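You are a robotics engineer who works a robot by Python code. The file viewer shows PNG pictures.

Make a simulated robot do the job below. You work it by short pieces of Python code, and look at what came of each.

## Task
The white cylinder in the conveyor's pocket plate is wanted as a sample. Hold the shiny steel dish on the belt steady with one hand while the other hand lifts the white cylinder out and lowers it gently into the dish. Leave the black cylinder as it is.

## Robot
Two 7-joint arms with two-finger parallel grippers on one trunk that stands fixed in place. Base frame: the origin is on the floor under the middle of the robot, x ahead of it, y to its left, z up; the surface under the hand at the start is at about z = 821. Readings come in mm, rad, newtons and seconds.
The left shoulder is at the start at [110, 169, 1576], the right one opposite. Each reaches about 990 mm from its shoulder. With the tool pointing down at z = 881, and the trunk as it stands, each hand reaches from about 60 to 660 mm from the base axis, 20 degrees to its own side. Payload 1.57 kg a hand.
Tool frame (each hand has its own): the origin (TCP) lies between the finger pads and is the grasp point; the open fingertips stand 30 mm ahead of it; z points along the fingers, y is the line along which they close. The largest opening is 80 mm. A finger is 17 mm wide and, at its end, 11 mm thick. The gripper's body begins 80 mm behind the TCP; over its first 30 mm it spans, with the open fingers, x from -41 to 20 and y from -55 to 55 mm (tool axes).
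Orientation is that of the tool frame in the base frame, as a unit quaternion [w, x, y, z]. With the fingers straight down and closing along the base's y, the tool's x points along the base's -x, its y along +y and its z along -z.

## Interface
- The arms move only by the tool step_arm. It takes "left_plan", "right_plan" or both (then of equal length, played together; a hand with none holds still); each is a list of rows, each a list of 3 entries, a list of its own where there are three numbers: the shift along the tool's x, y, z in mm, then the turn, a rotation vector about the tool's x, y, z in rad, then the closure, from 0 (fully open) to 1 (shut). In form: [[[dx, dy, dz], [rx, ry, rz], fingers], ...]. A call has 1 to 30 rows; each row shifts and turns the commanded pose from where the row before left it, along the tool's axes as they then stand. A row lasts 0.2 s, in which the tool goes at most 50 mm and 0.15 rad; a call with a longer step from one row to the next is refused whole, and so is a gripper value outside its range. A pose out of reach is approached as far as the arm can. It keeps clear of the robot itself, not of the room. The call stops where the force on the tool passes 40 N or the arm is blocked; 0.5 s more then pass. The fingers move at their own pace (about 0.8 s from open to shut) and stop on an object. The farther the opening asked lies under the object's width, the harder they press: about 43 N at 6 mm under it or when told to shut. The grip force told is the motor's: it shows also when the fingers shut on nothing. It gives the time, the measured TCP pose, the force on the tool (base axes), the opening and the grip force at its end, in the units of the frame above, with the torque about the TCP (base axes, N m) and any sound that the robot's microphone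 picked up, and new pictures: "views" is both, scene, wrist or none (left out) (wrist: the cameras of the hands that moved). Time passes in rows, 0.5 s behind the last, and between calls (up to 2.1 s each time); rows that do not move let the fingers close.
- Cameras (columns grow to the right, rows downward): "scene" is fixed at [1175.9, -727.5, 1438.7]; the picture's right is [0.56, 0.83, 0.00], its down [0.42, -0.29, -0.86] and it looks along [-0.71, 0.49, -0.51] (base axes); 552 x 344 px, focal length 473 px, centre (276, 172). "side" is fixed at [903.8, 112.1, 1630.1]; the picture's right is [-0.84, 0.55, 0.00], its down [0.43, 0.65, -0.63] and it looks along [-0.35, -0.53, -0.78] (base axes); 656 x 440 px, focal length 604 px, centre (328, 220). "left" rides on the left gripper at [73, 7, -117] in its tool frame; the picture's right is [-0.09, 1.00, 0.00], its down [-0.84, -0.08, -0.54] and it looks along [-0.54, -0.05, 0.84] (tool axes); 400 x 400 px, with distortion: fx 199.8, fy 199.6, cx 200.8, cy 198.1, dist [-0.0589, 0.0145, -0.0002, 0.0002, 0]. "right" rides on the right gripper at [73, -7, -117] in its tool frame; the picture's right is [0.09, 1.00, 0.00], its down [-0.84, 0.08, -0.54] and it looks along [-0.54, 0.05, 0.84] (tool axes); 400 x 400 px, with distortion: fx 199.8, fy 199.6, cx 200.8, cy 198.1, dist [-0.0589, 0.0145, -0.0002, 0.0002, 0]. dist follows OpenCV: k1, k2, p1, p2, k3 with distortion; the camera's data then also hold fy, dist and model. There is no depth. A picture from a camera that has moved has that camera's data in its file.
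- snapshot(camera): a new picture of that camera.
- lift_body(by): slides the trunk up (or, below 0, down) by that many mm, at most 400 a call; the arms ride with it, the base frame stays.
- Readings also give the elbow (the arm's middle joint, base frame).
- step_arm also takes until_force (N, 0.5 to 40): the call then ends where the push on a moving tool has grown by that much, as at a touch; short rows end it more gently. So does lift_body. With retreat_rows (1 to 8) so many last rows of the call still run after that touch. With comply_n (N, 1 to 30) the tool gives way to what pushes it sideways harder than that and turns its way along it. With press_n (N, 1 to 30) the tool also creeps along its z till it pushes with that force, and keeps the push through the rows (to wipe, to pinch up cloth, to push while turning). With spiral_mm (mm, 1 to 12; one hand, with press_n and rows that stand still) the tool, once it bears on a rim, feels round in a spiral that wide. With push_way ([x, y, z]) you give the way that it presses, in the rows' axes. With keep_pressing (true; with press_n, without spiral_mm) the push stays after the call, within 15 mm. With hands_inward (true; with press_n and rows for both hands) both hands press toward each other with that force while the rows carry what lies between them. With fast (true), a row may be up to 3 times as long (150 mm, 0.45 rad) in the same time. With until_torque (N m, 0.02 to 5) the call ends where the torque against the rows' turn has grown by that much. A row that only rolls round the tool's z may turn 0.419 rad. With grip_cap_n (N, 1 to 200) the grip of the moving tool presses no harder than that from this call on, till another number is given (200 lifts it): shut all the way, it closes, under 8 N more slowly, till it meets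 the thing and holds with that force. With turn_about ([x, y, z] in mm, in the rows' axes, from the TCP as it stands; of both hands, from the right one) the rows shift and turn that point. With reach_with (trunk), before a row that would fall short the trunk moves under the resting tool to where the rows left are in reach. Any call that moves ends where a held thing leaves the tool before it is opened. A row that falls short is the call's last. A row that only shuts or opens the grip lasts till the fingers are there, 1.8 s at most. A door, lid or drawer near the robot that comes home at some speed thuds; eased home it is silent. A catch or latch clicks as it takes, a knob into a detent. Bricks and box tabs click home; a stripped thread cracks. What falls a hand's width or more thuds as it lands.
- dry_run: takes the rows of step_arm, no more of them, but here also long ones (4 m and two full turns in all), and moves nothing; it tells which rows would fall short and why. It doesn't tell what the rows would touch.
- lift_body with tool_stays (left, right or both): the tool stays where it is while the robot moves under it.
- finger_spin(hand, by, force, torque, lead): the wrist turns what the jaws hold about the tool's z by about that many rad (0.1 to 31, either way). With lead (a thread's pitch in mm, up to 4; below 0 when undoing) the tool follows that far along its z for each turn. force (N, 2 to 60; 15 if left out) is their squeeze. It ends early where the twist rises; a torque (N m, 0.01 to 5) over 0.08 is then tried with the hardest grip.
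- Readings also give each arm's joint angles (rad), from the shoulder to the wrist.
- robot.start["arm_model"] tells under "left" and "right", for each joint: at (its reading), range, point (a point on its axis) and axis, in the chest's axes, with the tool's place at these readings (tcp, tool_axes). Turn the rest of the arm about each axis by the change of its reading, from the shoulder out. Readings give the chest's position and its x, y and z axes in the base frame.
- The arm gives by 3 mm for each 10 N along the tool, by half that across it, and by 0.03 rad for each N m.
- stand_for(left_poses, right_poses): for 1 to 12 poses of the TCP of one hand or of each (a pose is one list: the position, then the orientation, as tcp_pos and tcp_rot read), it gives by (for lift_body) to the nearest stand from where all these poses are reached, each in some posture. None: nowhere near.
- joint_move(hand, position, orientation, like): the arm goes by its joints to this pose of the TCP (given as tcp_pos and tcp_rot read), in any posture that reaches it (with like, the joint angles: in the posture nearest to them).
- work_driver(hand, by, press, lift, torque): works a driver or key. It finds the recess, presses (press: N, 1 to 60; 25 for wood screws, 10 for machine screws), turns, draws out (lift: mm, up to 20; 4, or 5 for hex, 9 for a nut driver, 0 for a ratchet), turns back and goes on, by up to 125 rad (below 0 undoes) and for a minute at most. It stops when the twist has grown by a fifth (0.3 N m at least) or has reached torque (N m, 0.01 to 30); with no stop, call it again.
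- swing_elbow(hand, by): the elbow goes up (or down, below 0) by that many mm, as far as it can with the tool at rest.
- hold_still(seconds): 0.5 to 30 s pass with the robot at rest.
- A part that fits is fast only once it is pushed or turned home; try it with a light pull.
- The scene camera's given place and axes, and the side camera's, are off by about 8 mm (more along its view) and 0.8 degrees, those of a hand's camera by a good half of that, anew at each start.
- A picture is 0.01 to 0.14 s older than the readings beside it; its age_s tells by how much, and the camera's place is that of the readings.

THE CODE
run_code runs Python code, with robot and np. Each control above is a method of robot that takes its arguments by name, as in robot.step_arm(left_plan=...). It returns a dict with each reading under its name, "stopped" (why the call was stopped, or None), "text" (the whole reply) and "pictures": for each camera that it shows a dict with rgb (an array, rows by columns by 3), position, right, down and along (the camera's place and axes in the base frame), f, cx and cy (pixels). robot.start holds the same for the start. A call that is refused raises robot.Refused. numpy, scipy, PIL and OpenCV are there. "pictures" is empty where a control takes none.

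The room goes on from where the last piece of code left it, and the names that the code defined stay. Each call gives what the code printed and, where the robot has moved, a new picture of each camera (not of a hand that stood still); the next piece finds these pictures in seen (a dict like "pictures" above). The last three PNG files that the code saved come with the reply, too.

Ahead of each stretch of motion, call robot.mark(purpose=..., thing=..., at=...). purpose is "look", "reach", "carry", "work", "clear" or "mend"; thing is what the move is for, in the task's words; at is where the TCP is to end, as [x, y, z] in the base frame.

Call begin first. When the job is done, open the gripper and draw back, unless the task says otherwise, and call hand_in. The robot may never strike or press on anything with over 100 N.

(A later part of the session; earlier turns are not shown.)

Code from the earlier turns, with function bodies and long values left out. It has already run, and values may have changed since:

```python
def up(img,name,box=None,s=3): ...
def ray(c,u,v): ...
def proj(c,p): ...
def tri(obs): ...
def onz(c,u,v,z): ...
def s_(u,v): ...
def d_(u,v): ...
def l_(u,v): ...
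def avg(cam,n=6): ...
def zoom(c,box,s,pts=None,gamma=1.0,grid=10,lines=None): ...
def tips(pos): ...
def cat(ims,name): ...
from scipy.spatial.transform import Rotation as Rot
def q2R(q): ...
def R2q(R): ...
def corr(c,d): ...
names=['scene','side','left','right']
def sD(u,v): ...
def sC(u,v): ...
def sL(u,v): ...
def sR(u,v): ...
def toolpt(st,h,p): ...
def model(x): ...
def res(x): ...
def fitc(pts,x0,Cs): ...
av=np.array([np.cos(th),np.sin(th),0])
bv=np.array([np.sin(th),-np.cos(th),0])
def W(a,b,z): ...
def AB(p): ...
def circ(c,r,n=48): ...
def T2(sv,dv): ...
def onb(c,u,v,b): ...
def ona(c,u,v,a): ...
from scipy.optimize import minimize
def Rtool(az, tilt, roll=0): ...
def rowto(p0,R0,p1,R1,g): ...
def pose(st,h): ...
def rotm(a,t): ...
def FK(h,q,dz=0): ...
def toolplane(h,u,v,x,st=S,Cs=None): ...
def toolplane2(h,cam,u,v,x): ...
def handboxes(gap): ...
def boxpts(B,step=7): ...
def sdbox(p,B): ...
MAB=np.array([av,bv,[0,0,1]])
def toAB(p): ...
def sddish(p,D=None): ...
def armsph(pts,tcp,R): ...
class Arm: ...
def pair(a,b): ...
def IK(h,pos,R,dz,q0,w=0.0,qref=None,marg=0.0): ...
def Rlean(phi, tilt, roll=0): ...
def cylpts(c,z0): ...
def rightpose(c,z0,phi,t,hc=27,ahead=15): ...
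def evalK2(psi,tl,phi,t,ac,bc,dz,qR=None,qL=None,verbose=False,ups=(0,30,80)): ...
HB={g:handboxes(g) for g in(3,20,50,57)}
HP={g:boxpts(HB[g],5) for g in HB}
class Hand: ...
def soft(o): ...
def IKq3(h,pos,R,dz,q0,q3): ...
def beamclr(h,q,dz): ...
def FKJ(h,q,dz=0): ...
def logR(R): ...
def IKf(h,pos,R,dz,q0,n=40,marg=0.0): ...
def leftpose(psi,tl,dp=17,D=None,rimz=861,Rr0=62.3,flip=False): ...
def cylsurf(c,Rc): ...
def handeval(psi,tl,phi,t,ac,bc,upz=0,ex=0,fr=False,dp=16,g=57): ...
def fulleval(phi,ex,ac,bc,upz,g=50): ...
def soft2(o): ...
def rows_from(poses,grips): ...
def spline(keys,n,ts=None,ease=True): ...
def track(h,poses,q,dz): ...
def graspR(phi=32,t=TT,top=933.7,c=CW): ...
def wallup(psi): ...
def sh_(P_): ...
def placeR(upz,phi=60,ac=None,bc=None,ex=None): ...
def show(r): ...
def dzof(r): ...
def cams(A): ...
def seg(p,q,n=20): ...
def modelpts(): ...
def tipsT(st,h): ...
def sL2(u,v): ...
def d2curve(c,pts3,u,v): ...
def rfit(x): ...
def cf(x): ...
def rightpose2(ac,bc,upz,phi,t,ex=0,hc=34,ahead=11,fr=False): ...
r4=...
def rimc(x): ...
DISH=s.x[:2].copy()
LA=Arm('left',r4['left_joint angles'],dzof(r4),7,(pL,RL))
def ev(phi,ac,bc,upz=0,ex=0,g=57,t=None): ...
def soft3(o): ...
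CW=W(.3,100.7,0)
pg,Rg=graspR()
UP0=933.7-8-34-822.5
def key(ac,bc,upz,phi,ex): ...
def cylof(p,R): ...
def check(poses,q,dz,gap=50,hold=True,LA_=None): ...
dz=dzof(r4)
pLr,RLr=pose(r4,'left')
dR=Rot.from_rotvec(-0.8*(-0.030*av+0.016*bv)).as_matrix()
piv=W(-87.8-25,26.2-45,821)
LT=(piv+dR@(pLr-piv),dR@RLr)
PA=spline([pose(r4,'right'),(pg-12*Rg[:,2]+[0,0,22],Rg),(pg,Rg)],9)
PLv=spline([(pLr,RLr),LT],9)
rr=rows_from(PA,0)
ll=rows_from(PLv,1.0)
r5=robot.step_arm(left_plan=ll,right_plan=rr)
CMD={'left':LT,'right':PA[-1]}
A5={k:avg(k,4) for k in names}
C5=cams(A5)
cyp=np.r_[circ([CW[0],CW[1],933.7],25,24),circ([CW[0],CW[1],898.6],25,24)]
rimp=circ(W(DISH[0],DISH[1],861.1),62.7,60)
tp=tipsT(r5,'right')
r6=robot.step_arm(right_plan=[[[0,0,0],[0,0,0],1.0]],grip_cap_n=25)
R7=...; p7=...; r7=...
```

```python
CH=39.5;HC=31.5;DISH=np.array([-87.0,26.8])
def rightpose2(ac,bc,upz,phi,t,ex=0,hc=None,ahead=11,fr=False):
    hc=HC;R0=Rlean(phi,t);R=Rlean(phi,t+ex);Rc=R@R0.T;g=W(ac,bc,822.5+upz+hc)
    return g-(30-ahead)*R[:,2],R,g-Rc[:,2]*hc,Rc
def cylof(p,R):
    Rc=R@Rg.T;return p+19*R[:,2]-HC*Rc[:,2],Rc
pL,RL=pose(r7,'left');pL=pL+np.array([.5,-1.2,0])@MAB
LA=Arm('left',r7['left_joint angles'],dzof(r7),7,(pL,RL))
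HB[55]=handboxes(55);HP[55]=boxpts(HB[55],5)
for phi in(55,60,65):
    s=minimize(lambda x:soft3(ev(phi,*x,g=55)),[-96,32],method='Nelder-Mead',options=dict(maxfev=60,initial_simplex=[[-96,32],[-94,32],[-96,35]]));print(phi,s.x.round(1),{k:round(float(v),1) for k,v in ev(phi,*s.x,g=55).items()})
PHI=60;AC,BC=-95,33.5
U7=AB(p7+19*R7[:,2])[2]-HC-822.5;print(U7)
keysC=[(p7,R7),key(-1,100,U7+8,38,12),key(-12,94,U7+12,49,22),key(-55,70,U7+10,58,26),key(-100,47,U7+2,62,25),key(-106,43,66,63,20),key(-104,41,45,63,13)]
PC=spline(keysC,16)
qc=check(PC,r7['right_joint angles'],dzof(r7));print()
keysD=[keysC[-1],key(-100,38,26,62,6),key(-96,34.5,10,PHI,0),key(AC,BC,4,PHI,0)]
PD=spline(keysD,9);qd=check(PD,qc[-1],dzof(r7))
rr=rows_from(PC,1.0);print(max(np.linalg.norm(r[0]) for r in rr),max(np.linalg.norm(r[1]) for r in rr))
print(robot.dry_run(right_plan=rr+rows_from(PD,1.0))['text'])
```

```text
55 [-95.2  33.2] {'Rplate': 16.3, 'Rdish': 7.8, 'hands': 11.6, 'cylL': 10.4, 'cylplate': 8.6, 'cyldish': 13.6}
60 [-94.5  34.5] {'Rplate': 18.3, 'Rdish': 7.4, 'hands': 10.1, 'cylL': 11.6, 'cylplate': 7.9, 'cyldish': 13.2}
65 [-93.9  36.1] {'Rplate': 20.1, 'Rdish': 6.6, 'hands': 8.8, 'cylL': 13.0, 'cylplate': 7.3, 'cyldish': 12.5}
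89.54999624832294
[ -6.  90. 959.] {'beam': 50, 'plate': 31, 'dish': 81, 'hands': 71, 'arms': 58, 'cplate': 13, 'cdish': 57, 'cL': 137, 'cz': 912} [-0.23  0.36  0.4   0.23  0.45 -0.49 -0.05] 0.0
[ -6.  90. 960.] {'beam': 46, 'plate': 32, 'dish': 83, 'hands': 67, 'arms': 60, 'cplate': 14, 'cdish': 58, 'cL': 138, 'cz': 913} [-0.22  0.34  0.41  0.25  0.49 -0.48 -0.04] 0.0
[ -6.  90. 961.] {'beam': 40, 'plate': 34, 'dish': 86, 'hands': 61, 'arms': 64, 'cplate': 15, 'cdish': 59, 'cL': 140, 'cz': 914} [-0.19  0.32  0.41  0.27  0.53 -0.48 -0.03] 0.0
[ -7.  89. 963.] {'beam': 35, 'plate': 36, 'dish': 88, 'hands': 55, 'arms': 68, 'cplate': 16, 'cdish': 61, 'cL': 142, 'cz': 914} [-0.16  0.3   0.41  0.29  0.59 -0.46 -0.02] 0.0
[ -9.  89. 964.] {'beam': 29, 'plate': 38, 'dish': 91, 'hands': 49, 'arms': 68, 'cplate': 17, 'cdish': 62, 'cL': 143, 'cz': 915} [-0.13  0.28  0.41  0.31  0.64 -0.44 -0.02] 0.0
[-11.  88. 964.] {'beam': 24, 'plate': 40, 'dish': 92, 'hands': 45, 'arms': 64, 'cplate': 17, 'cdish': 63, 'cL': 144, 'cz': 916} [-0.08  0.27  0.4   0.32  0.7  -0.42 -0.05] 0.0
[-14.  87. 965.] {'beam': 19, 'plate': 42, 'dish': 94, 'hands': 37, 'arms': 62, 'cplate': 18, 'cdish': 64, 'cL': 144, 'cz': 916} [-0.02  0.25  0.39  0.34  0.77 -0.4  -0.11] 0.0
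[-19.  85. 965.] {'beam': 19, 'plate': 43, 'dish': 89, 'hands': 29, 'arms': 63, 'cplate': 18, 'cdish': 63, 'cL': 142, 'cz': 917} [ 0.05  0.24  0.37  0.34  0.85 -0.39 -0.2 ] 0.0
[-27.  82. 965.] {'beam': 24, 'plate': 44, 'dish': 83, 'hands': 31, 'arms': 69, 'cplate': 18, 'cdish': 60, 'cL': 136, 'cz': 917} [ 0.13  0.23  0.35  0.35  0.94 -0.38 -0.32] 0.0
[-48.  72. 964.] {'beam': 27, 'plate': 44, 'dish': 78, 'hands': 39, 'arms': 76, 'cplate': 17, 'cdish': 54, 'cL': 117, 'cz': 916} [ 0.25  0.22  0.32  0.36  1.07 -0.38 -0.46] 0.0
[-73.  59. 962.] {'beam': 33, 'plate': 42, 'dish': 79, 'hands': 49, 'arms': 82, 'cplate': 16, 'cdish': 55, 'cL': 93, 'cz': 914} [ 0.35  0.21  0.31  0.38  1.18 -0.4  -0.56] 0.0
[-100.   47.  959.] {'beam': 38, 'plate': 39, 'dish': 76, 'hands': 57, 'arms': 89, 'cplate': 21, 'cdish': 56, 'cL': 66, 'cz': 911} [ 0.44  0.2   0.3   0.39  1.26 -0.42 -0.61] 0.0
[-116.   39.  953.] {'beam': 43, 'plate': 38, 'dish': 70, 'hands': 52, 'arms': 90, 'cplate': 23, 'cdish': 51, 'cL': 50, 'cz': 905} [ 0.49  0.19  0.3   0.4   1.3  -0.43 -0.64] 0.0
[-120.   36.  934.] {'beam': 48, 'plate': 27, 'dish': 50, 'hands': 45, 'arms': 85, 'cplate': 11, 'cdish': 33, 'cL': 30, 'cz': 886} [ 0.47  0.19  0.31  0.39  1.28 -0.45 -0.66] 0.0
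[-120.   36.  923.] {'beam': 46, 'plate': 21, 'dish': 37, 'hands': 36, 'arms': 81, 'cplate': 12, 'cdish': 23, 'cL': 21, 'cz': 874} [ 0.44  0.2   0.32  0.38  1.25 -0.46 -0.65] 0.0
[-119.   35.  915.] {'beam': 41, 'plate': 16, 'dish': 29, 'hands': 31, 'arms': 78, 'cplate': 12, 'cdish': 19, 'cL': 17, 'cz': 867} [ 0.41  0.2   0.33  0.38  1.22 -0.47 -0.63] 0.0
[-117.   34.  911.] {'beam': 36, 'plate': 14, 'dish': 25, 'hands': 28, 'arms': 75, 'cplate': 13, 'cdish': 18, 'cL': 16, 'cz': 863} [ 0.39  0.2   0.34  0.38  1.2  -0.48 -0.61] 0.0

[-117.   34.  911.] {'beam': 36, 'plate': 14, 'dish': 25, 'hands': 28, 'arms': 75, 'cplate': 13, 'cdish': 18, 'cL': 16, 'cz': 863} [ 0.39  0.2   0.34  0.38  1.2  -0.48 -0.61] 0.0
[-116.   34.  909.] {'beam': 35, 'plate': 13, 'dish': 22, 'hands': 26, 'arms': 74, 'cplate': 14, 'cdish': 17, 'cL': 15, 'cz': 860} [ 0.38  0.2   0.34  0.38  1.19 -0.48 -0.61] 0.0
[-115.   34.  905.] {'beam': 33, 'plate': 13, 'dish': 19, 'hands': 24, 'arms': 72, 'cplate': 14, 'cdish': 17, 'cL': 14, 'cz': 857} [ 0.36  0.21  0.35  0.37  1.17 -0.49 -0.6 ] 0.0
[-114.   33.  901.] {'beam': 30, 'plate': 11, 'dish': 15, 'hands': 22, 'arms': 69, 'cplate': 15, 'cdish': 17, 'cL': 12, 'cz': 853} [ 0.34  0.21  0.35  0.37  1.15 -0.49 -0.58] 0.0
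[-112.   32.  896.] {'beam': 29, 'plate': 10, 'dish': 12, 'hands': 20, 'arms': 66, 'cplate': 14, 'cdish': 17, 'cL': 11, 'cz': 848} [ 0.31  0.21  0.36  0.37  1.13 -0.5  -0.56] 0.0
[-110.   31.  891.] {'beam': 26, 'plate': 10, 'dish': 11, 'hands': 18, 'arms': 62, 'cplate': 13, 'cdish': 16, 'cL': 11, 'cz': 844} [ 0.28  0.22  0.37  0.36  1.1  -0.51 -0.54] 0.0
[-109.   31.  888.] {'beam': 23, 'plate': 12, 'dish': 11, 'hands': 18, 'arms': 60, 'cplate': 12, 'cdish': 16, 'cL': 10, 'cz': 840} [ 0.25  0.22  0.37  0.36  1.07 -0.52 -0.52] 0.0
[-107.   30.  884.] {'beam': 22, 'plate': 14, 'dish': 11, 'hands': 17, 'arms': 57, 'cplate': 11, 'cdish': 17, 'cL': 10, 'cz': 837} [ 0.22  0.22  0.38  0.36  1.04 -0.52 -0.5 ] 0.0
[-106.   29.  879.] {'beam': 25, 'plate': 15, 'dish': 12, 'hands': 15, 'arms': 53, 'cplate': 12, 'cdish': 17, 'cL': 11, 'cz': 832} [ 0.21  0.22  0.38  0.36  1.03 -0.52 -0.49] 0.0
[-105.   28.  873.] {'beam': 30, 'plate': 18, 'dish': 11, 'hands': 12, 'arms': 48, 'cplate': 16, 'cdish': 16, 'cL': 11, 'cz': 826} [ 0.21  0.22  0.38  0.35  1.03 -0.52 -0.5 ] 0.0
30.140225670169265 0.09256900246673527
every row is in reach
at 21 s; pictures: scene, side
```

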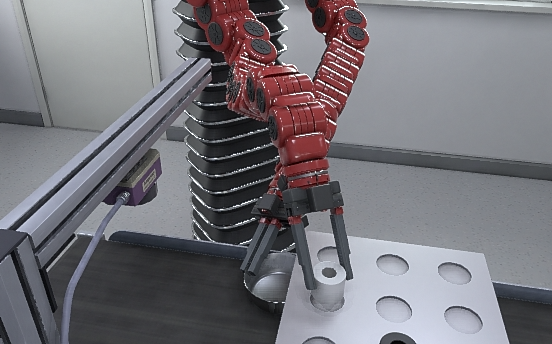

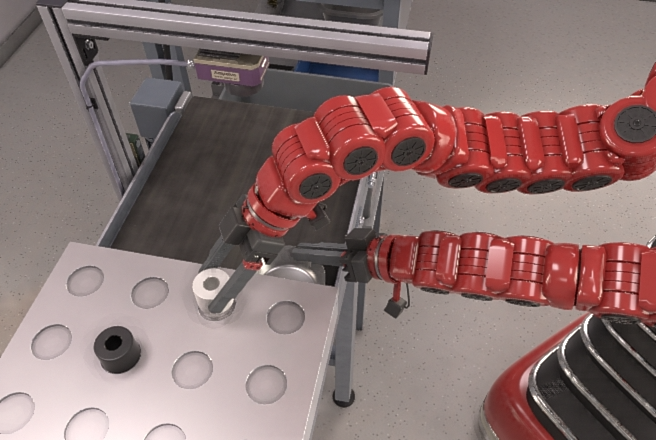

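```python
keysC=[(p7,R7),key(1,101,U7+4,35,13),key(-5,98,U7+7,46,23),key(-50,72,U7+6,58,27),key(-92,50,U7+3,62,26),key(-107,43,U7-8,63,24)]
PC=spline(keysC,15)
qc=check(PC,r7['right_joint angles'],dzof(r7))
ok=min(min(Arm('right',q,dzof(r7),50).env()[1][4],25) for q in qc)>=22
rr=rows_from(PC,1.0);print(ok,max(np.linalg.norm(r[0]) for r in rr),max(np.linalg.norm(r[1]) for r in rr))
if ok:
    robot.mark(purpose='carry',thing='white cylinder',at=[float(v) for v in PC[-1][0]])
    r8=robot.step_arm(right_plan=rr);CMD['right']=PC[-1];show(r8)
    A8={k:avg(k,4) for k in names};C8=cams(A8)
    def viz(Cs,r):
        p,R=pose(r,'right');cb,Rc=cylof(p,R);cp=np.r_[circ([0,0,0],25,24),circ([0,0,CH],25,24)]@Rc.T+cb
        rimp=circ(W(DISH[0],DISH[1],861.1),62.7,60);ed=seg(W(-61.6,-61,898.6),W(-61.6,150,898.6),22);al=np.r_[rimp,cp,ed]
        zoom(Cs['right'],(60,20,360,260),5,proj(Cs['right'],al)).save('a.png')
        cat([zoom(Cs['scene'],(205,205,335,325),7,proj(Cs['scene'],al),gamma=.8),zoom(Cs['side'],(215,190,355,310),7,proj(Cs['side'],al),gamma=.8)],'c.png')
    viz(C8,r8)
```

```text
[ -6.  90. 959.] {'beam': 50, 'plate': 31, 'dish': 81, 'hands': 71, 'arms': 58, 'cplate': 13, 'cdish': 57, 'cL': 137, 'cz': 912} [-0.23  0.36  0.4   0.23  0.45 -0.49 -0.05] 0.0
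[ -6.  90. 959.] {'beam': 47, 'plate': 32, 'dish': 83, 'hands': 66, 'arms': 60, 'cplate': 13, 'cdish': 57, 'cL': 138, 'cz': 912} [-0.22  0.34  0.41  0.25  0.48 -0.48 -0.03] 0.0
[ -6.  90. 959.] {'beam': 44, 'plate': 32, 'dish': 84, 'hands': 59, 'arms': 61, 'cplate': 13, 'cdish': 58, 'cL': 140, 'cz': 912} [-0.21  0.32  0.41  0.27  0.52 -0.47  0.  ] 0.0
[ -6.  90. 959.] {'beam': 41, 'plate': 33, 'dish': 86, 'hands': 52, 'arms': 63, 'cplate': 13, 'cdish': 59, 'cL': 141, 'cz': 911} [-0.19  0.3   0.42  0.29  0.56 -0.45  0.03] 0.0
[ -7.  89. 960.] {'beam': 38, 'plate': 35, 'dish': 88, 'hands': 45, 'arms': 63, 'cplate': 13, 'cdish': 60, 'cL': 143, 'cz': 911} [-0.16  0.28  0.42  0.31  0.6  -0.44  0.04] 0.0
[ -8.  89. 960.] {'beam': 36, 'plate': 36, 'dish': 89, 'hands': 39, 'arms': 59, 'cplate': 13, 'cdish': 61, 'cL': 145, 'cz': 911} [-0.12  0.26  0.42  0.32  0.64 -0.41  0.04] 0.0
[-10.  88. 960.] {'beam': 33, 'plate': 37, 'dish': 90, 'hands': 34, 'arms': 55, 'cplate': 13, 'cdish': 62, 'cL': 147, 'cz': 911} [-0.07  0.24  0.41  0.33  0.7  -0.39 -0.01] 0.0
[-13.  88. 960.] {'beam': 31, 'plate': 38, 'dish': 82, 'hands': 25, 'arms': 55, 'cplate': 13, 'cdish': 62, 'cL': 146, 'cz': 912} [-0.01  0.23  0.39  0.34  0.78 -0.37 -0.1 ] 0.0
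[-17.  87. 960.] {'beam': 33, 'plate': 39, 'dish': 77, 'hands': 20, 'arms': 59, 'cplate': 13, 'cdish': 61, 'cL': 145, 'cz': 912} [ 0.05  0.23  0.37  0.34  0.86 -0.36 -0.22] 0.0
[-28.  81. 960.] {'beam': 36, 'plate': 39, 'dish': 71, 'hands': 26, 'arms': 66, 'cplate': 13, 'cdish': 56, 'cL': 135, 'cz': 912} [ 0.14  0.22  0.34  0.35  0.97 -0.36 -0.35] 0.0
[-46.  72. 959.] {'beam': 37, 'plate': 39, 'dish': 69, 'hands': 36, 'arms': 69, 'cplate': 12, 'cdish': 50, 'cL': 118, 'cz': 911} [ 0.24  0.21  0.32  0.36  1.09 -0.37 -0.48] 0.0
[-65.  63. 958.] {'beam': 41, 'plate': 38, 'dish': 75, 'hands': 46, 'arms': 75, 'cplate': 12, 'cdish': 50, 'cL': 99, 'cz': 910} [ 0.33  0.2   0.3   0.37  1.18 -0.38 -0.57] 0.0
[-83.  54. 957.] {'beam': 41, 'plate': 38, 'dish': 75, 'hands': 53, 'arms': 81, 'cplate': 13, 'cdish': 52, 'cL': 80, 'cz': 909} [ 0.39  0.2   0.3   0.38  1.23 -0.4  -0.62] 0.0
[-101.   45.  956.] {'beam': 44, 'plate': 36, 'dish': 73, 'hands': 55, 'arms': 86, 'cplate': 19, 'cdish': 54, 'cL': 64, 'cz': 908} [ 0.45  0.19  0.3   0.39  1.28 -0.42 -0.64] 0.0
[-113.   39.  952.] {'beam': 46, 'plate': 36, 'dish': 69, 'hands': 51, 'arms': 89, 'cplate': 21, 'cdish': 51, 'cL': 51, 'cz': 904} [ 0.48  0.19  0.3   0.4   1.31 -0.43 -0.66] 0.0
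[-122.   35.  945.] {'beam': 50, 'plate': 34, 'dish': 61, 'hands': 48, 'arms': 88, 'cplate': 19, 'cdish': 42, 'cL': 38, 'cz': 897} [ 0.5   0.19  0.3   0.4   1.32 -0.44 -0.67] 0.0
True 20.84352423324442 0.08302938505929458
stopped: None
left ab [-138.5   -5.   865.5] err [ 0.2 -0.6  0.6] [-0.002 -0.007 -0.001] F [-0.8, -0.8, 3.4] T [-0.12, -0.02, -0.02] gap 6.5 18.7 q [-0.033, 0.332, -0.424, 0.045, 0.066, -0.087, -0.817]
right ab [-124.4   35.6  946.9] err [-2.6  0.1  2.1] [-0.    -0.004  0.003] F [0.0, 0.0, -1.4] T [0.01, 0.04, 0.01] gap 49.3 25.0 q [0.531, 0.188, 0.284, 0.403, 1.299, -0.449, -0.668]
chest [2.9, -1.2, 1245.3] t 24.5 []
at 25 s; pictures: scene, right, side, a.png, c.png
```

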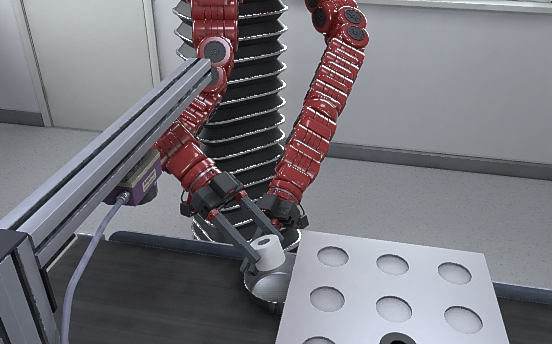

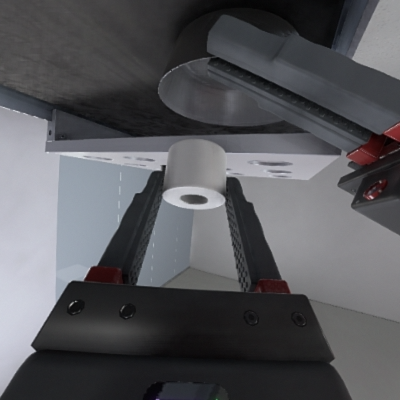

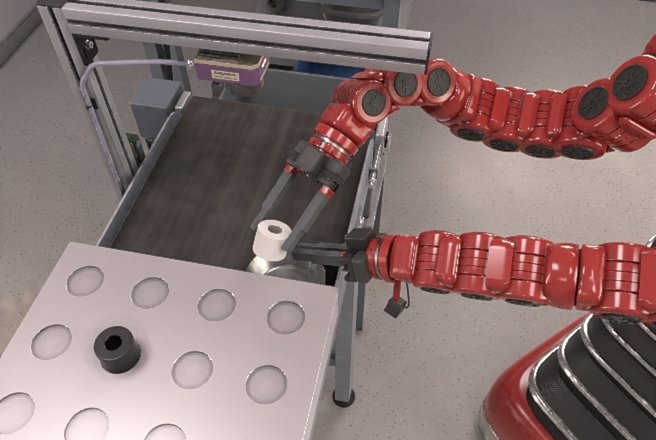

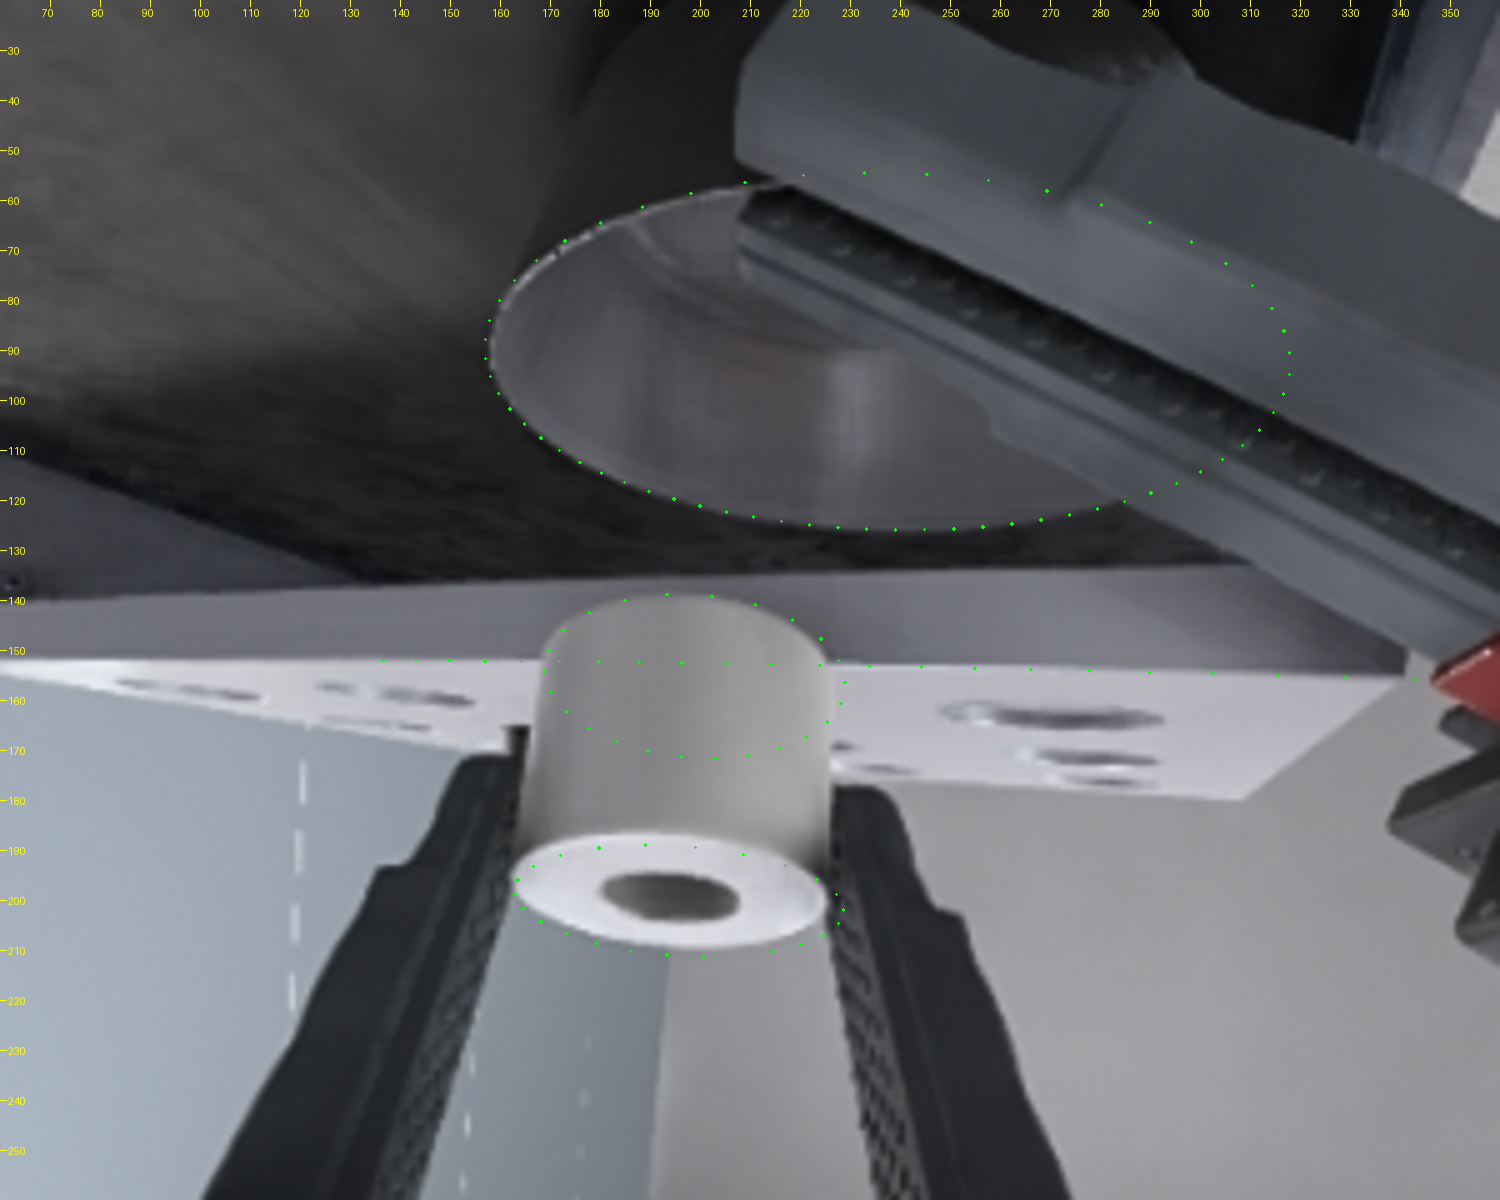

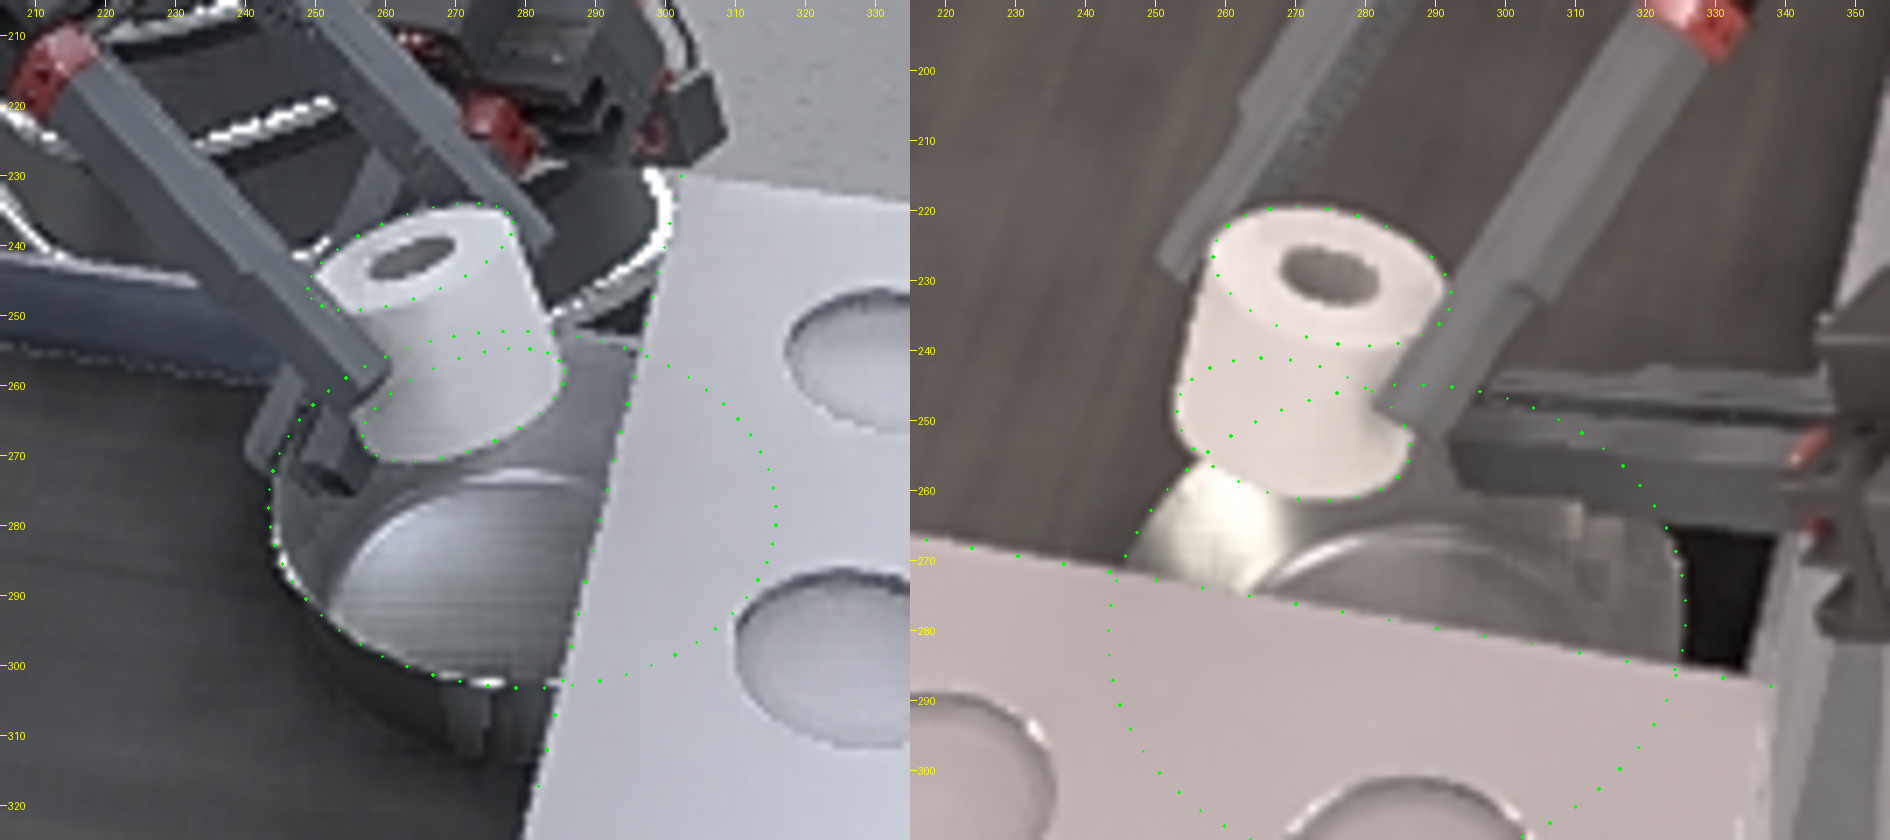

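```python
p8,R8=pose(r8,'right');st=((p8+CMD['right'][0])/2,R8)
PHI=59;AC,BC=-95,33.8
keysD=[st,key(-107,43,64,63,20),key(-104,41,45,63,14),key(-100,38,26,62,7),key(-96.5,35,13,60,1.5),key(AC,BC,6,PHI,0)]
PD=spline(keysD,18,ease=False)+[key(AC,BC,u,PHI,0) for u in(4.5,3,1.5,0,-1.5,-3,-4.5)]
qd=check(PD[::2],r8['right_joint angles'],dzof(r8))
rr=rows_from(PD,1.0);print(np.round([np.linalg.norm(r[0]) for r in rr],1));d=robot.dry_run(right_plan=rr)['text'];print(d)
if d=='every row is in reach':
    robot.mark(purpose='carry',thing='white cylinder',at=[float(v) for v in key(AC,BC,0,PHI,0)[0]])
    r9=robot.step_arm(right_plan=rr,until_force=2.5);CMD['right']=key(AC,BC,0,PHI,0);show(r9);print(r9['text'][:250])
    p9,R9=pose(r9,'right');cb,Rc=cylof(p9,R9);print('foot',AB(cb),Rc[:,2])
    A9={k:avg(k,4) for k in names};C9=cams(A9);viz(C9,r9)
```

```text
[-123.   36.  946.] {'beam': 50, 'plate': 36, 'dish': 62, 'hands': 48, 'arms': 89, 'cplate': 21, 'cdish': 43, 'cL': 38, 'cz': 898} [ 0.52  0.19  0.28  0.4   1.29 -0.45 -0.68] 0.0
[-122.   36.  934.] {'beam': 51, 'plate': 28, 'dish': 49, 'hands': 45, 'arms': 85, 'cplate': 13, 'cdish': 32, 'cL': 29, 'cz': 885} [ 0.5   0.19  0.29  0.39  1.27 -0.45 -0.67] 0.0
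[-120.   36.  924.] {'beam': 49, 'plate': 22, 'dish': 39, 'hands': 37, 'arms': 82, 'cplate': 12, 'cdish': 24, 'cL': 22, 'cz': 875} [ 0.47  0.19  0.3   0.39  1.24 -0.46 -0.65] 0.0
[-119.   35.  916.] {'beam': 44, 'plate': 16, 'dish': 30, 'hands': 31, 'arms': 77, 'cplate': 12, 'cdish': 19, 'cL': 18, 'cz': 867} [ 0.43  0.2   0.31  0.38  1.21 -0.47 -0.63] 0.0
[-117.   34.  909.] {'beam': 39, 'plate': 13, 'dish': 22, 'hands': 26, 'arms': 73, 'cplate': 14, 'cdish': 18, 'cL': 15, 'cz': 860} [ 0.4   0.2   0.32  0.38  1.18 -0.48 -0.62] 0.0
[-114.   33.  902.] {'beam': 35, 'plate': 12, 'dish': 16, 'hands': 22, 'arms': 69, 'cplate': 14, 'cdish': 17, 'cL': 13, 'cz': 853} [ 0.37  0.21  0.33  0.38  1.15 -0.49 -0.59] 0.0
[-112.   32.  895.] {'beam': 32, 'plate': 10, 'dish': 12, 'hands': 19, 'arms': 64, 'cplate': 13, 'cdish': 17, 'cL': 12, 'cz': 847} [ 0.33  0.21  0.34  0.37  1.12 -0.5  -0.57] 0.0
[-110.   31.  890.] {'beam': 29, 'plate': 11, 'dish': 11, 'hands': 17, 'arms': 60, 'cplate': 13, 'cdish': 17, 'cL': 11, 'cz': 842} [ 0.3   0.21  0.35  0.37  1.08 -0.51 -0.54] 0.0
[-108.   30.  884.] {'beam': 27, 'plate': 13, 'dish': 12, 'hands': 16, 'arms': 56, 'cplate': 11, 'cdish': 17, 'cL': 11, 'cz': 837} [ 0.26  0.22  0.36  0.37  1.05 -0.52 -0.5 ] 0.0
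[-105.   28.  875.] {'beam': 29, 'plate': 16, 'dish': 12, 'hands': 14, 'arms': 48, 'cplate': 15, 'cdish': 17, 'cL': 12, 'cz': 828} [ 0.22  0.22  0.37  0.36  1.01 -0.52 -0.47] 0.0
[-105.   28.  872.] {'beam': 31, 'plate': 18, 'dish': 11, 'hands': 12, 'arms': 46, 'cplate': 17, 'cdish': 16, 'cL': 11, 'cz': 826} [ 0.22  0.22  0.37  0.36  1.01 -0.52 -0.47] 0.0
[-105.   28.  869.] {'beam': 34, 'plate': 19, 'dish': 10, 'hands': 10, 'arms': 44, 'cplate': 20, 'cdish': 16, 'cL': 11, 'cz': 822} [ 0.22  0.21  0.37  0.36  1.   -0.52 -0.48] 0.0
[-105.   28.  866.] {'beam': 37, 'plate': 21, 'dish': 8, 'hands': 8, 'arms': 43, 'cplate': 23, 'cdish': 16, 'cL': 11, 'cz': 820} [ 0.22  0.21  0.37  0.36  1.   -0.51 -0.48] 0.0
[6.3 5.8 5.2 4.6 4.2 4.  3.9 3.8 3.7 3.6 3.5 3.4 3.2 2.8 2.8 3.2 4.  5.7 1.5 1.5 1.5 1.5 1.5 1.5 1.5]
every row is in reach
stopped: stopped in row 23 (right hand): the force on the tool changed by as much as was asked; the commanded pose now lies on the row's line, as far along as the tool got
left ab [-138.2   -5.   865.6] err [ 0.5 -0.6  0.7] [-0.001 -0.008 -0.   ] F [-0.2, 0.4, 1.0] T [-0.03, -0.03, 0.02] gap 6.5 18.8 q [-0.031, 0.33, -0.426, 0.047, 0.054, -0.089, -0.808]
right ab [-104.5   29.2  870.6] err [0.3 1.3 1.4] [-0.003 -0.    -0.004] F [-0.1, 0.1, -0.5] T [-0.01, 0.05, 0.01] gap 49.3 25.1 q [0.236, 0.213, 0.36, 0.368, 0.993, -0.52, -0.461]
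chest [3.4, -1.2, 1245.3] t 29.8 []
t: 29.8
left_tcp_pos: [622.7, -377.3, 865.6]
left_tcp_rot: [0.501, 0.51, 0.671, -0.196]
left_wrist_force: [-0.2, 0.4, 1.0]
left_wrist_torque: [-0.03, -0.03, 0.02]
left_finger_gap: 6.5
left_finger_force: 18.8
left_joint angles: [-0.031, 0.33, -0.426, 
foot [-94.877  35.248 823.917] [-0.     0.003  1.   ]
at 30 s; pictures: scene, right, side, a.png, c.png
```

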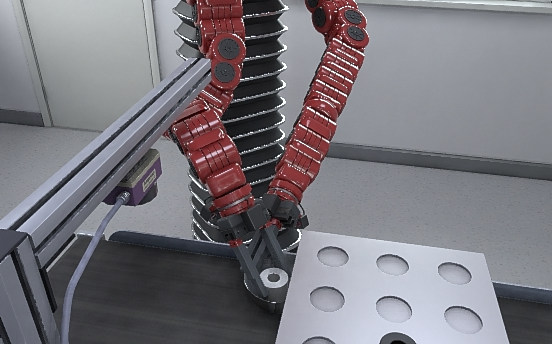

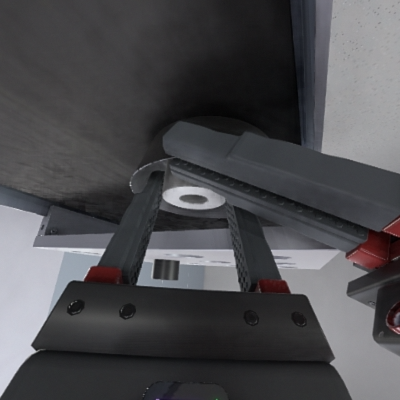

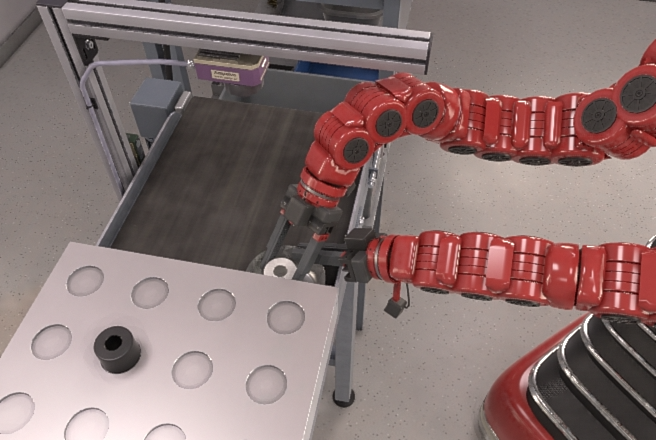

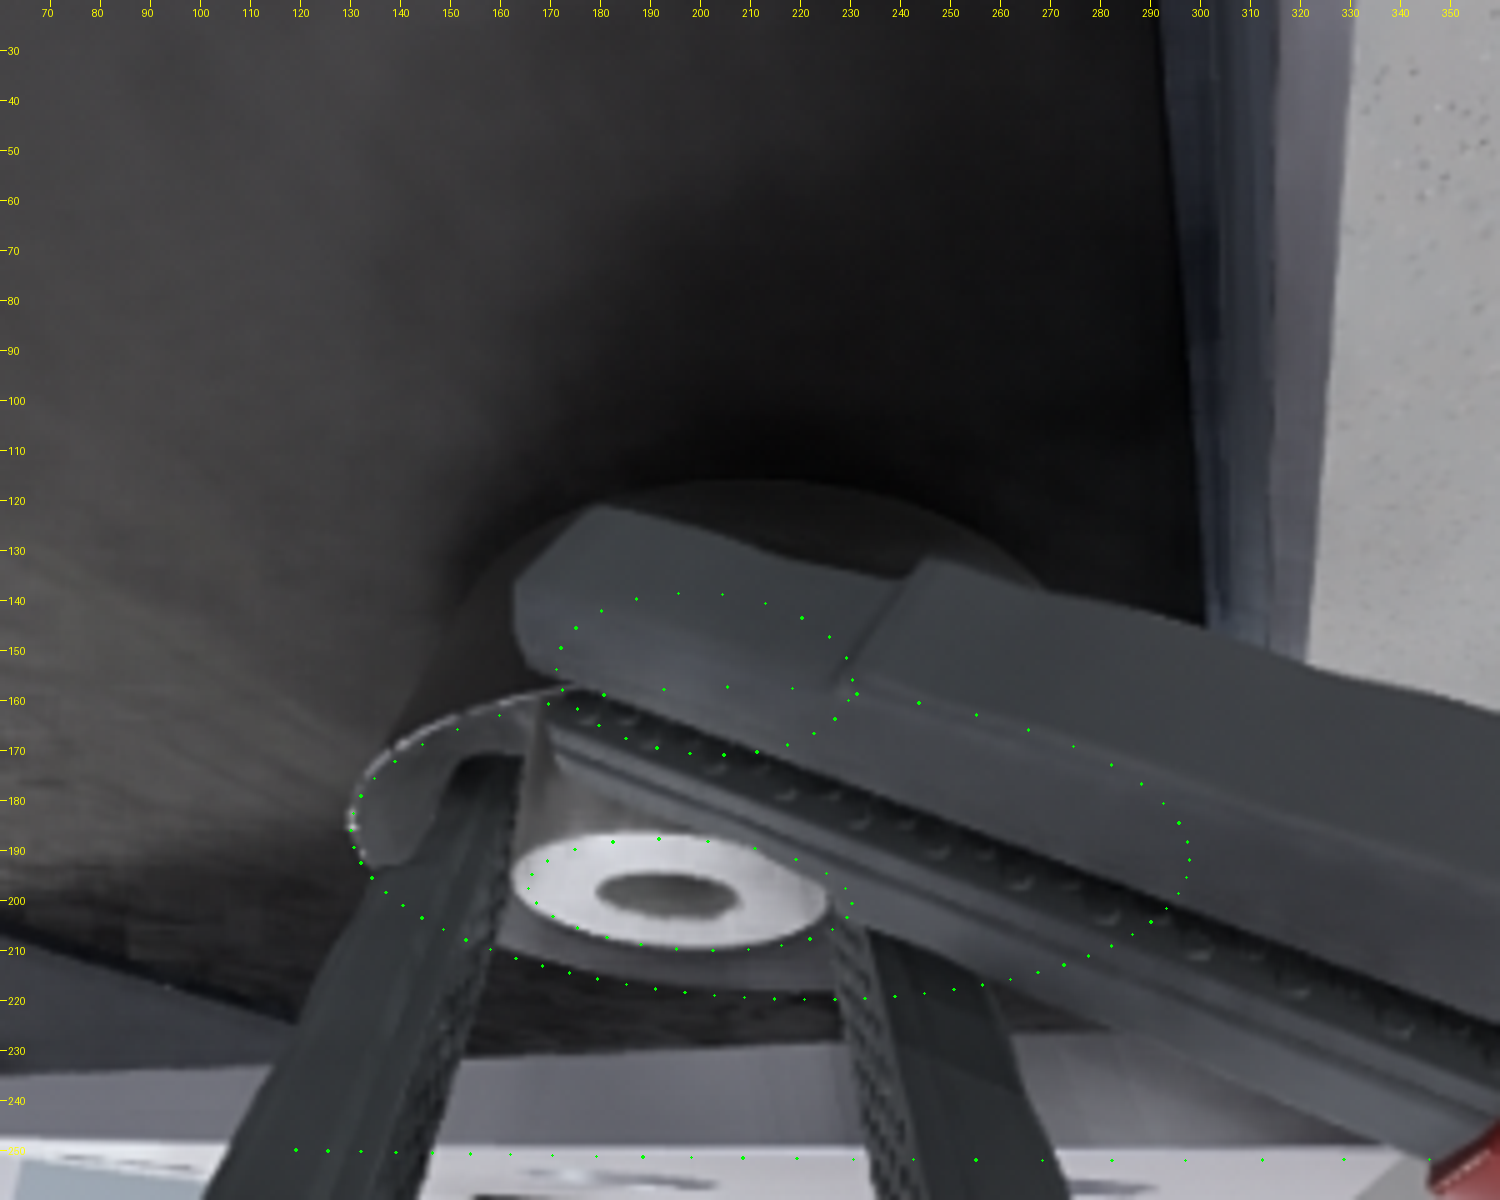

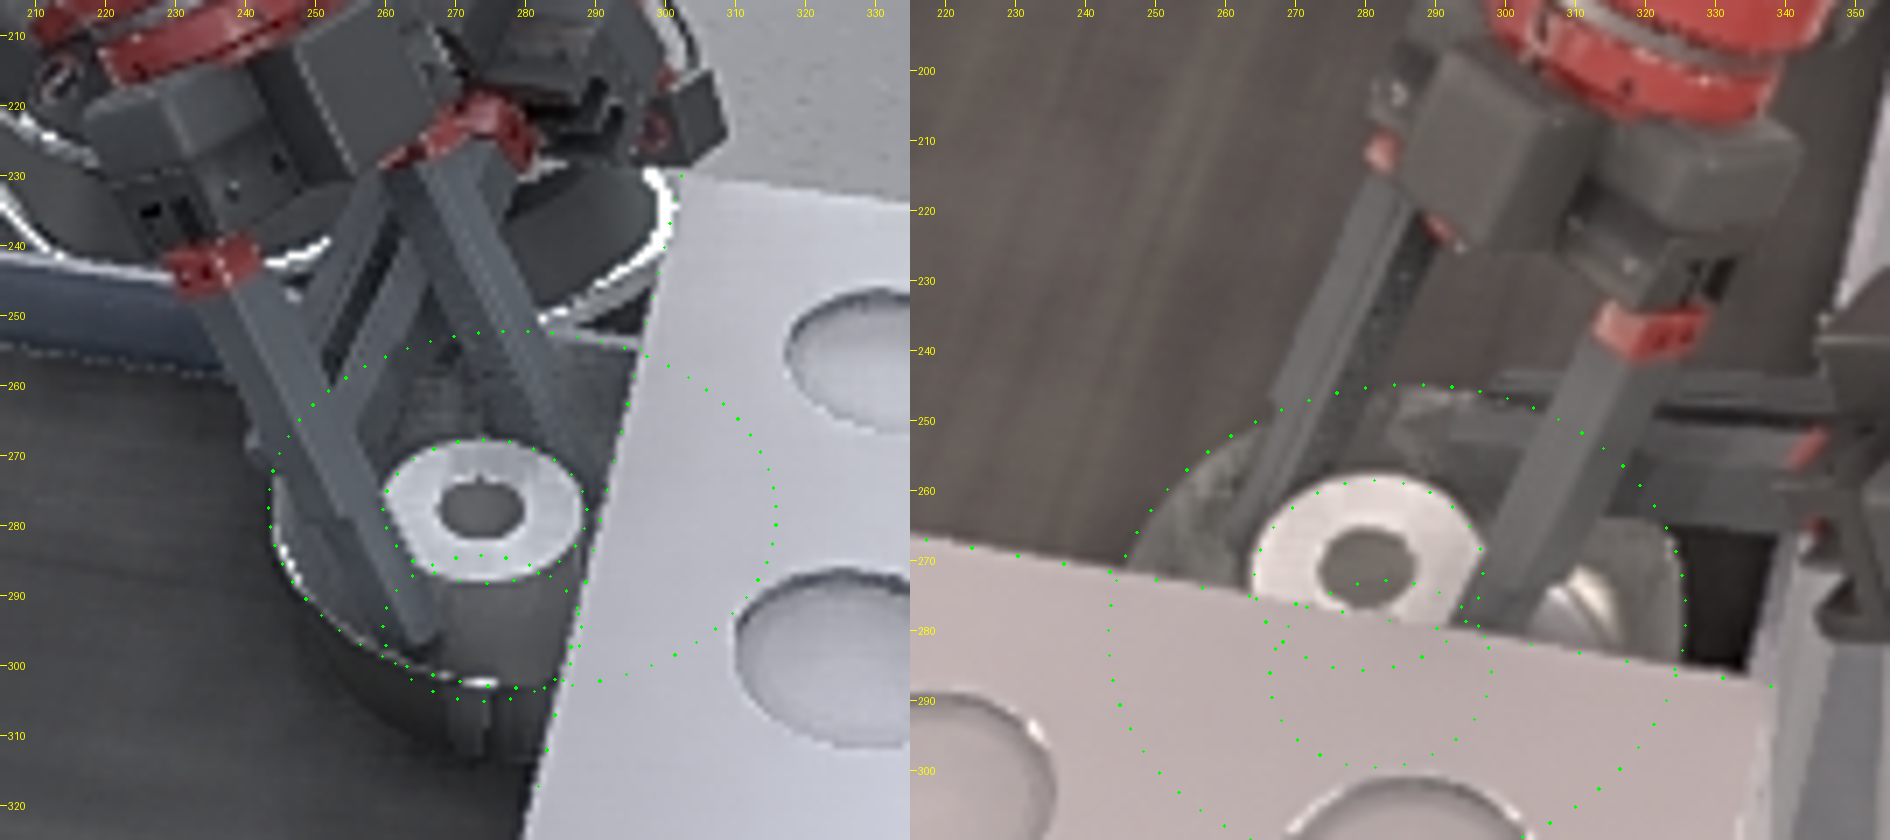

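```python
g9=AB(p9+19*R9[:,2]);u9=g9[2]-HC-822.5
hd=np.array([np.sin(np.radians(PHI)),np.cos(np.radians(PHI))])
def kb(back,u,ex,phi=PHI):return key(g9[0]-back*hd[0],g9[1]-back*hd[1],u9+u,phi,ex)
keysE=[(p9,R9),kb(7,14,4),kb(17,32,11),kb(40,58,21),kb(110,82,27,62)]
PE=spline(keysE,14)
cpl=cylsurf(cb,Rc)
qe=check(PE,r9['right_joint angles'],dzof(r9),56,False)
print([round(float(Arm('right',q,dzof(r9),56,P_).sd(cpl).min()),1) for q,P_ in zip(qe,PE)])
gr=[.3]*10+[0]*4
rr=rows_from(PE,gr);d=robot.dry_run(right_plan=rr)['text'];print(d,max(np.linalg.norm(r[0]) for r in rr))
```

```text
[-105.   29.  871.] {'beam': 33, 'plate': 17, 'dish': 7, 'hands': 12, 'arms': 46} [ 0.23  0.22  0.36  0.36  0.99 -0.52 -0.47] 0.0
[-107.   28.  875.] {'beam': 32, 'plate': 16, 'dish': 8, 'hands': 11, 'arms': 48} [ 0.25  0.21  0.36  0.37  1.01 -0.52 -0.47] 0.0
[-110.   26.  881.] {'beam': 32, 'plate': 15, 'dish': 9, 'hands': 11, 'arms': 51} [ 0.28  0.2   0.35  0.38  1.04 -0.51 -0.46] 0.0
[-114.   24.  887.] {'beam': 33, 'plate': 13, 'dish': 10, 'hands': 11, 'arms': 53} [ 0.32  0.2   0.35  0.39  1.07 -0.5  -0.46] 0.0
[-117.   22.  893.] {'beam': 36, 'plate': 12, 'dish': 12, 'hands': 11, 'arms': 56} [ 0.36  0.19  0.35  0.4   1.1  -0.49 -0.46] 0.0
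[-121.   19.  900.] {'beam': 40, 'plate': 16, 'dish': 15, 'hands': 12, 'arms': 59} [ 0.4   0.18  0.34  0.42  1.13 -0.48 -0.47] 0.0
[-126.   16.  907.] {'beam': 47, 'plate': 20, 'dish': 21, 'hands': 13, 'arms': 59} [ 0.45  0.17  0.33  0.43  1.17 -0.47 -0.48] 0.0
[-132.   13.  914.] {'beam': 56, 'plate': 26, 'dish': 29, 'hands': 15, 'arms': 60} [ 0.5   0.16  0.32  0.44  1.21 -0.45 -0.49] 0.0
[-140.    8.  921.] {'beam': 62, 'plate': 36, 'dish': 36, 'hands': 17, 'arms': 60} [ 0.55  0.15  0.32  0.45  1.25 -0.44 -0.51] 0.0
[-149.    3.  927.] {'beam': 65, 'plate': 47, 'dish': 43, 'hands': 17, 'arms': 60} [ 0.6   0.14  0.31  0.46  1.28 -0.44 -0.53] 0.0
[-160.   -4.  933.] {'beam': 69, 'plate': 60, 'dish': 49, 'hands': 19, 'arms': 60} [ 0.65  0.13  0.31  0.47  1.33 -0.44 -0.56] 0.0
[-173.  -11.  937.] {'beam': 75, 'plate': 73, 'dish': 55, 'hands': 19, 'arms': 60} [ 0.71  0.13  0.3   0.48  1.37 -0.44 -0.59] 0.0
[-185.  -18.  941.] {'beam': 81, 'plate': 86, 'dish': 63, 'hands': 22, 'arms': 63} [ 0.76  0.12  0.29  0.48  1.41 -0.45 -0.62] 0.0
[-196.  -25.  944.] {'beam': 88, 'plate': 97, 'dish': 71, 'hands': 22, 'arms': 63} [ 0.81  0.12  0.29  0.49  1.45 -0.46 -0.64] 0.0
[-204.  -30.  946.] {'beam': 91, 'plate': 106, 'dish': 78, 'hands': 22, 'arms': 63} [ 0.85  0.12  0.28  0.49  1.47 -0.46 -0.66] 0.0
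[3.0, 3.0, 3.0, 3.5, 5.9, 11.8, 19.9, 29.2, 38.6, 48.5, 59.2, 71.1, 82.9, 93.5, 101.8]
every row is in reach 15.02517814052988
at 30 s; pictures: scene, side
```

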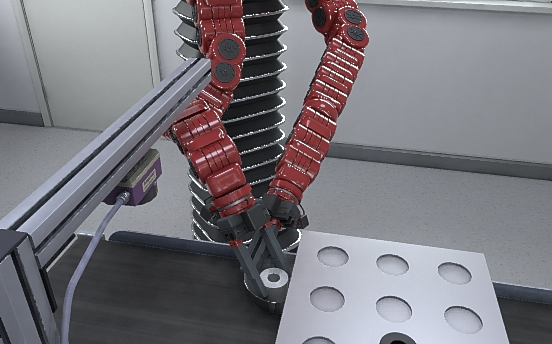

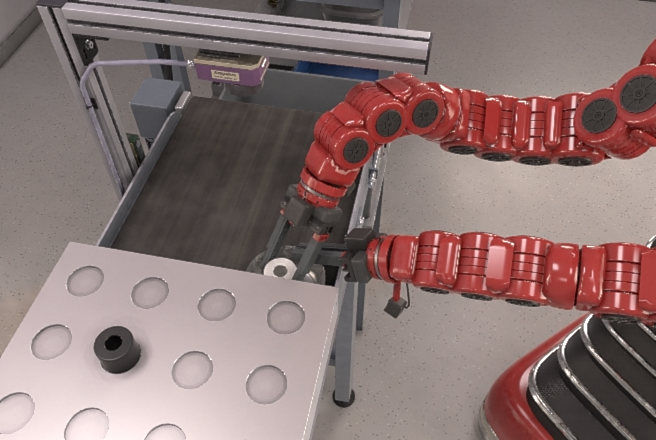

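```python
keysE=[(p9,R9),kb(6,14,4),kb(13,32,11),key(-128,26,u9+60,62,20),key(-215,22,u9+92,68,25)]
PE=spline(keysE,14)
qe,ee=track('right',PE,np.array(r9['right_joint angles']),dzof(r9));gr=[.3]*10+[0]*4;worst=[]
for i,(q,P_) in enumerate(zip(qe,PE)):
    b=Arm('right',q,dzof(r9),56 if i<=10 else 80,P_);dh,da=b.env();v=[min(dh.min(),da.min()),sddish(toAB(b.P)).min(),min(pair(LA,b)),b.sd(cpl).min()];worst.append(v);print(AB(P_[0]).round(),np.round(v,1))
worst=np.min(worst,0)
rr=rows_from(PE,gr);d=robot.dry_run(right_plan=rr)['text'];print(d,worst)
if d=='every row is in reach' and worst[0]>9 and worst[2]>9 and worst[3]>2.5:
    robot.mark(purpose='clear',thing='white cylinder',at=[float(v) for v in PE[-1][0]])
    r10=robot.step_arm(right_plan=[[[0,0,0],[0,0,0],.3]]);show(r10)
    if 53<r10['right_finger_gap']<59:
        r11=robot.step_arm(right_plan=rr);CMD['right']=PE[-1];show(r11)
        A11={k:avg(k,4) for k in names};C11=cams(A11)
        al=np.r_[circ(W(DISH[0],DISH[1],861.1),62.7,60),circ(cb+[0,0,CH],25,24)]
        cat([zoom(C11['scene'],(205,205,335,325),7,proj(C11['scene'],al),gamma=.8),zoom(C11['side'],(215,190,355,310),7,proj(C11['side'],al),gamma=.8)],'c.png')
```

```text
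[-105.   29.  871.] [16.8  6.6 11.6  3. ]
[-107.   28.  876.] [15.8  7.9 11.6  3. ]
[-110.   26.  882.] [14.3  9.4 11.8  3. ]
[-113.   24.  888.] [11.4 10.9 12.4  3.5]
[-115.   23.  895.] [10.4 12.9 13.3  5.9]
[-119.   21.  902.] [13.6 17.7 14.9 13.6]
[-126.   20.  911.] [19.8 25.3 17.8 23.3]
[-135.   19.  920.] [31.1 34.6 21.4 33.8]
[-146.   18.  928.] [45.1 43.3 23.8 43.6]
[-159.   17.  935.] [60.8 51.4 27.8 53.8]
[-175.   17.  942.] [67.8 57.6 37.8 65.5]
[-191.   16.  947.] [74.7 64.8 43.  79.4]
[-206.   16.  951.] [74.5 73.4 49.5 91.5]
[-220.   16.  954.] [ 73.6  82.2  55.  102.8]
[-231.   16.  956.] [ 73.5  89.6  61.  111.8]
every row is in reach [10.409  6.565 11.58   2.988]
stopped: None
left ab [-138.2   -5.   865.6] err [ 0.5 -0.6  0.7] [-0.    -0.005 -0.   ] F [0.6, 0.4, -0.2] T [-0.06, -0.04, 0.01] gap 6.5 18.6 q [-0.033, 0.33, -0.426, 0.049, 0.052, -0.089, -0.806]
right ab [-104.8   28.9  870.4] err [-0.   1.   1.2] [-0.002  0.    -0.003] F [-0.4, -0.7, -0.1] T [0.01, 0.01, 0.03] gap 56.0 0.0 q [0.236, 0.213, 0.36, 0.368, 0.995, -0.52, -0.461]
chest [3.4, -1.1, 1245.3] t 30.5 []
stopped: None
left ab [-138.4   -5.1  865.7] err [ 0.4 -0.7  0.8] [ 0.002 -0.007  0.002] F [-0.8, 1.3, 1.0] T [0.0, -0.04, 0.01] gap 6.5 18.3 q [-0.031, 0.33, -0.426, 0.047, 0.054, -0.089, -0.81]
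right ab [-229.8   14.9  956.5] err [ 0.7 -0.8  0.2] [-0.001  0.002  0.001] F [-0.2, 0.2, 0.2] T [0.02, -0.05, -0.01] gap 80.2 0.0 q [0.846, 0.199, 0.25, 0.403, 1.489, -0.534, -0.864]
chest [3.0, -1.5, 1245.3] t 33.9 []
at 34 s; pictures: scene, right, side, c.png
```

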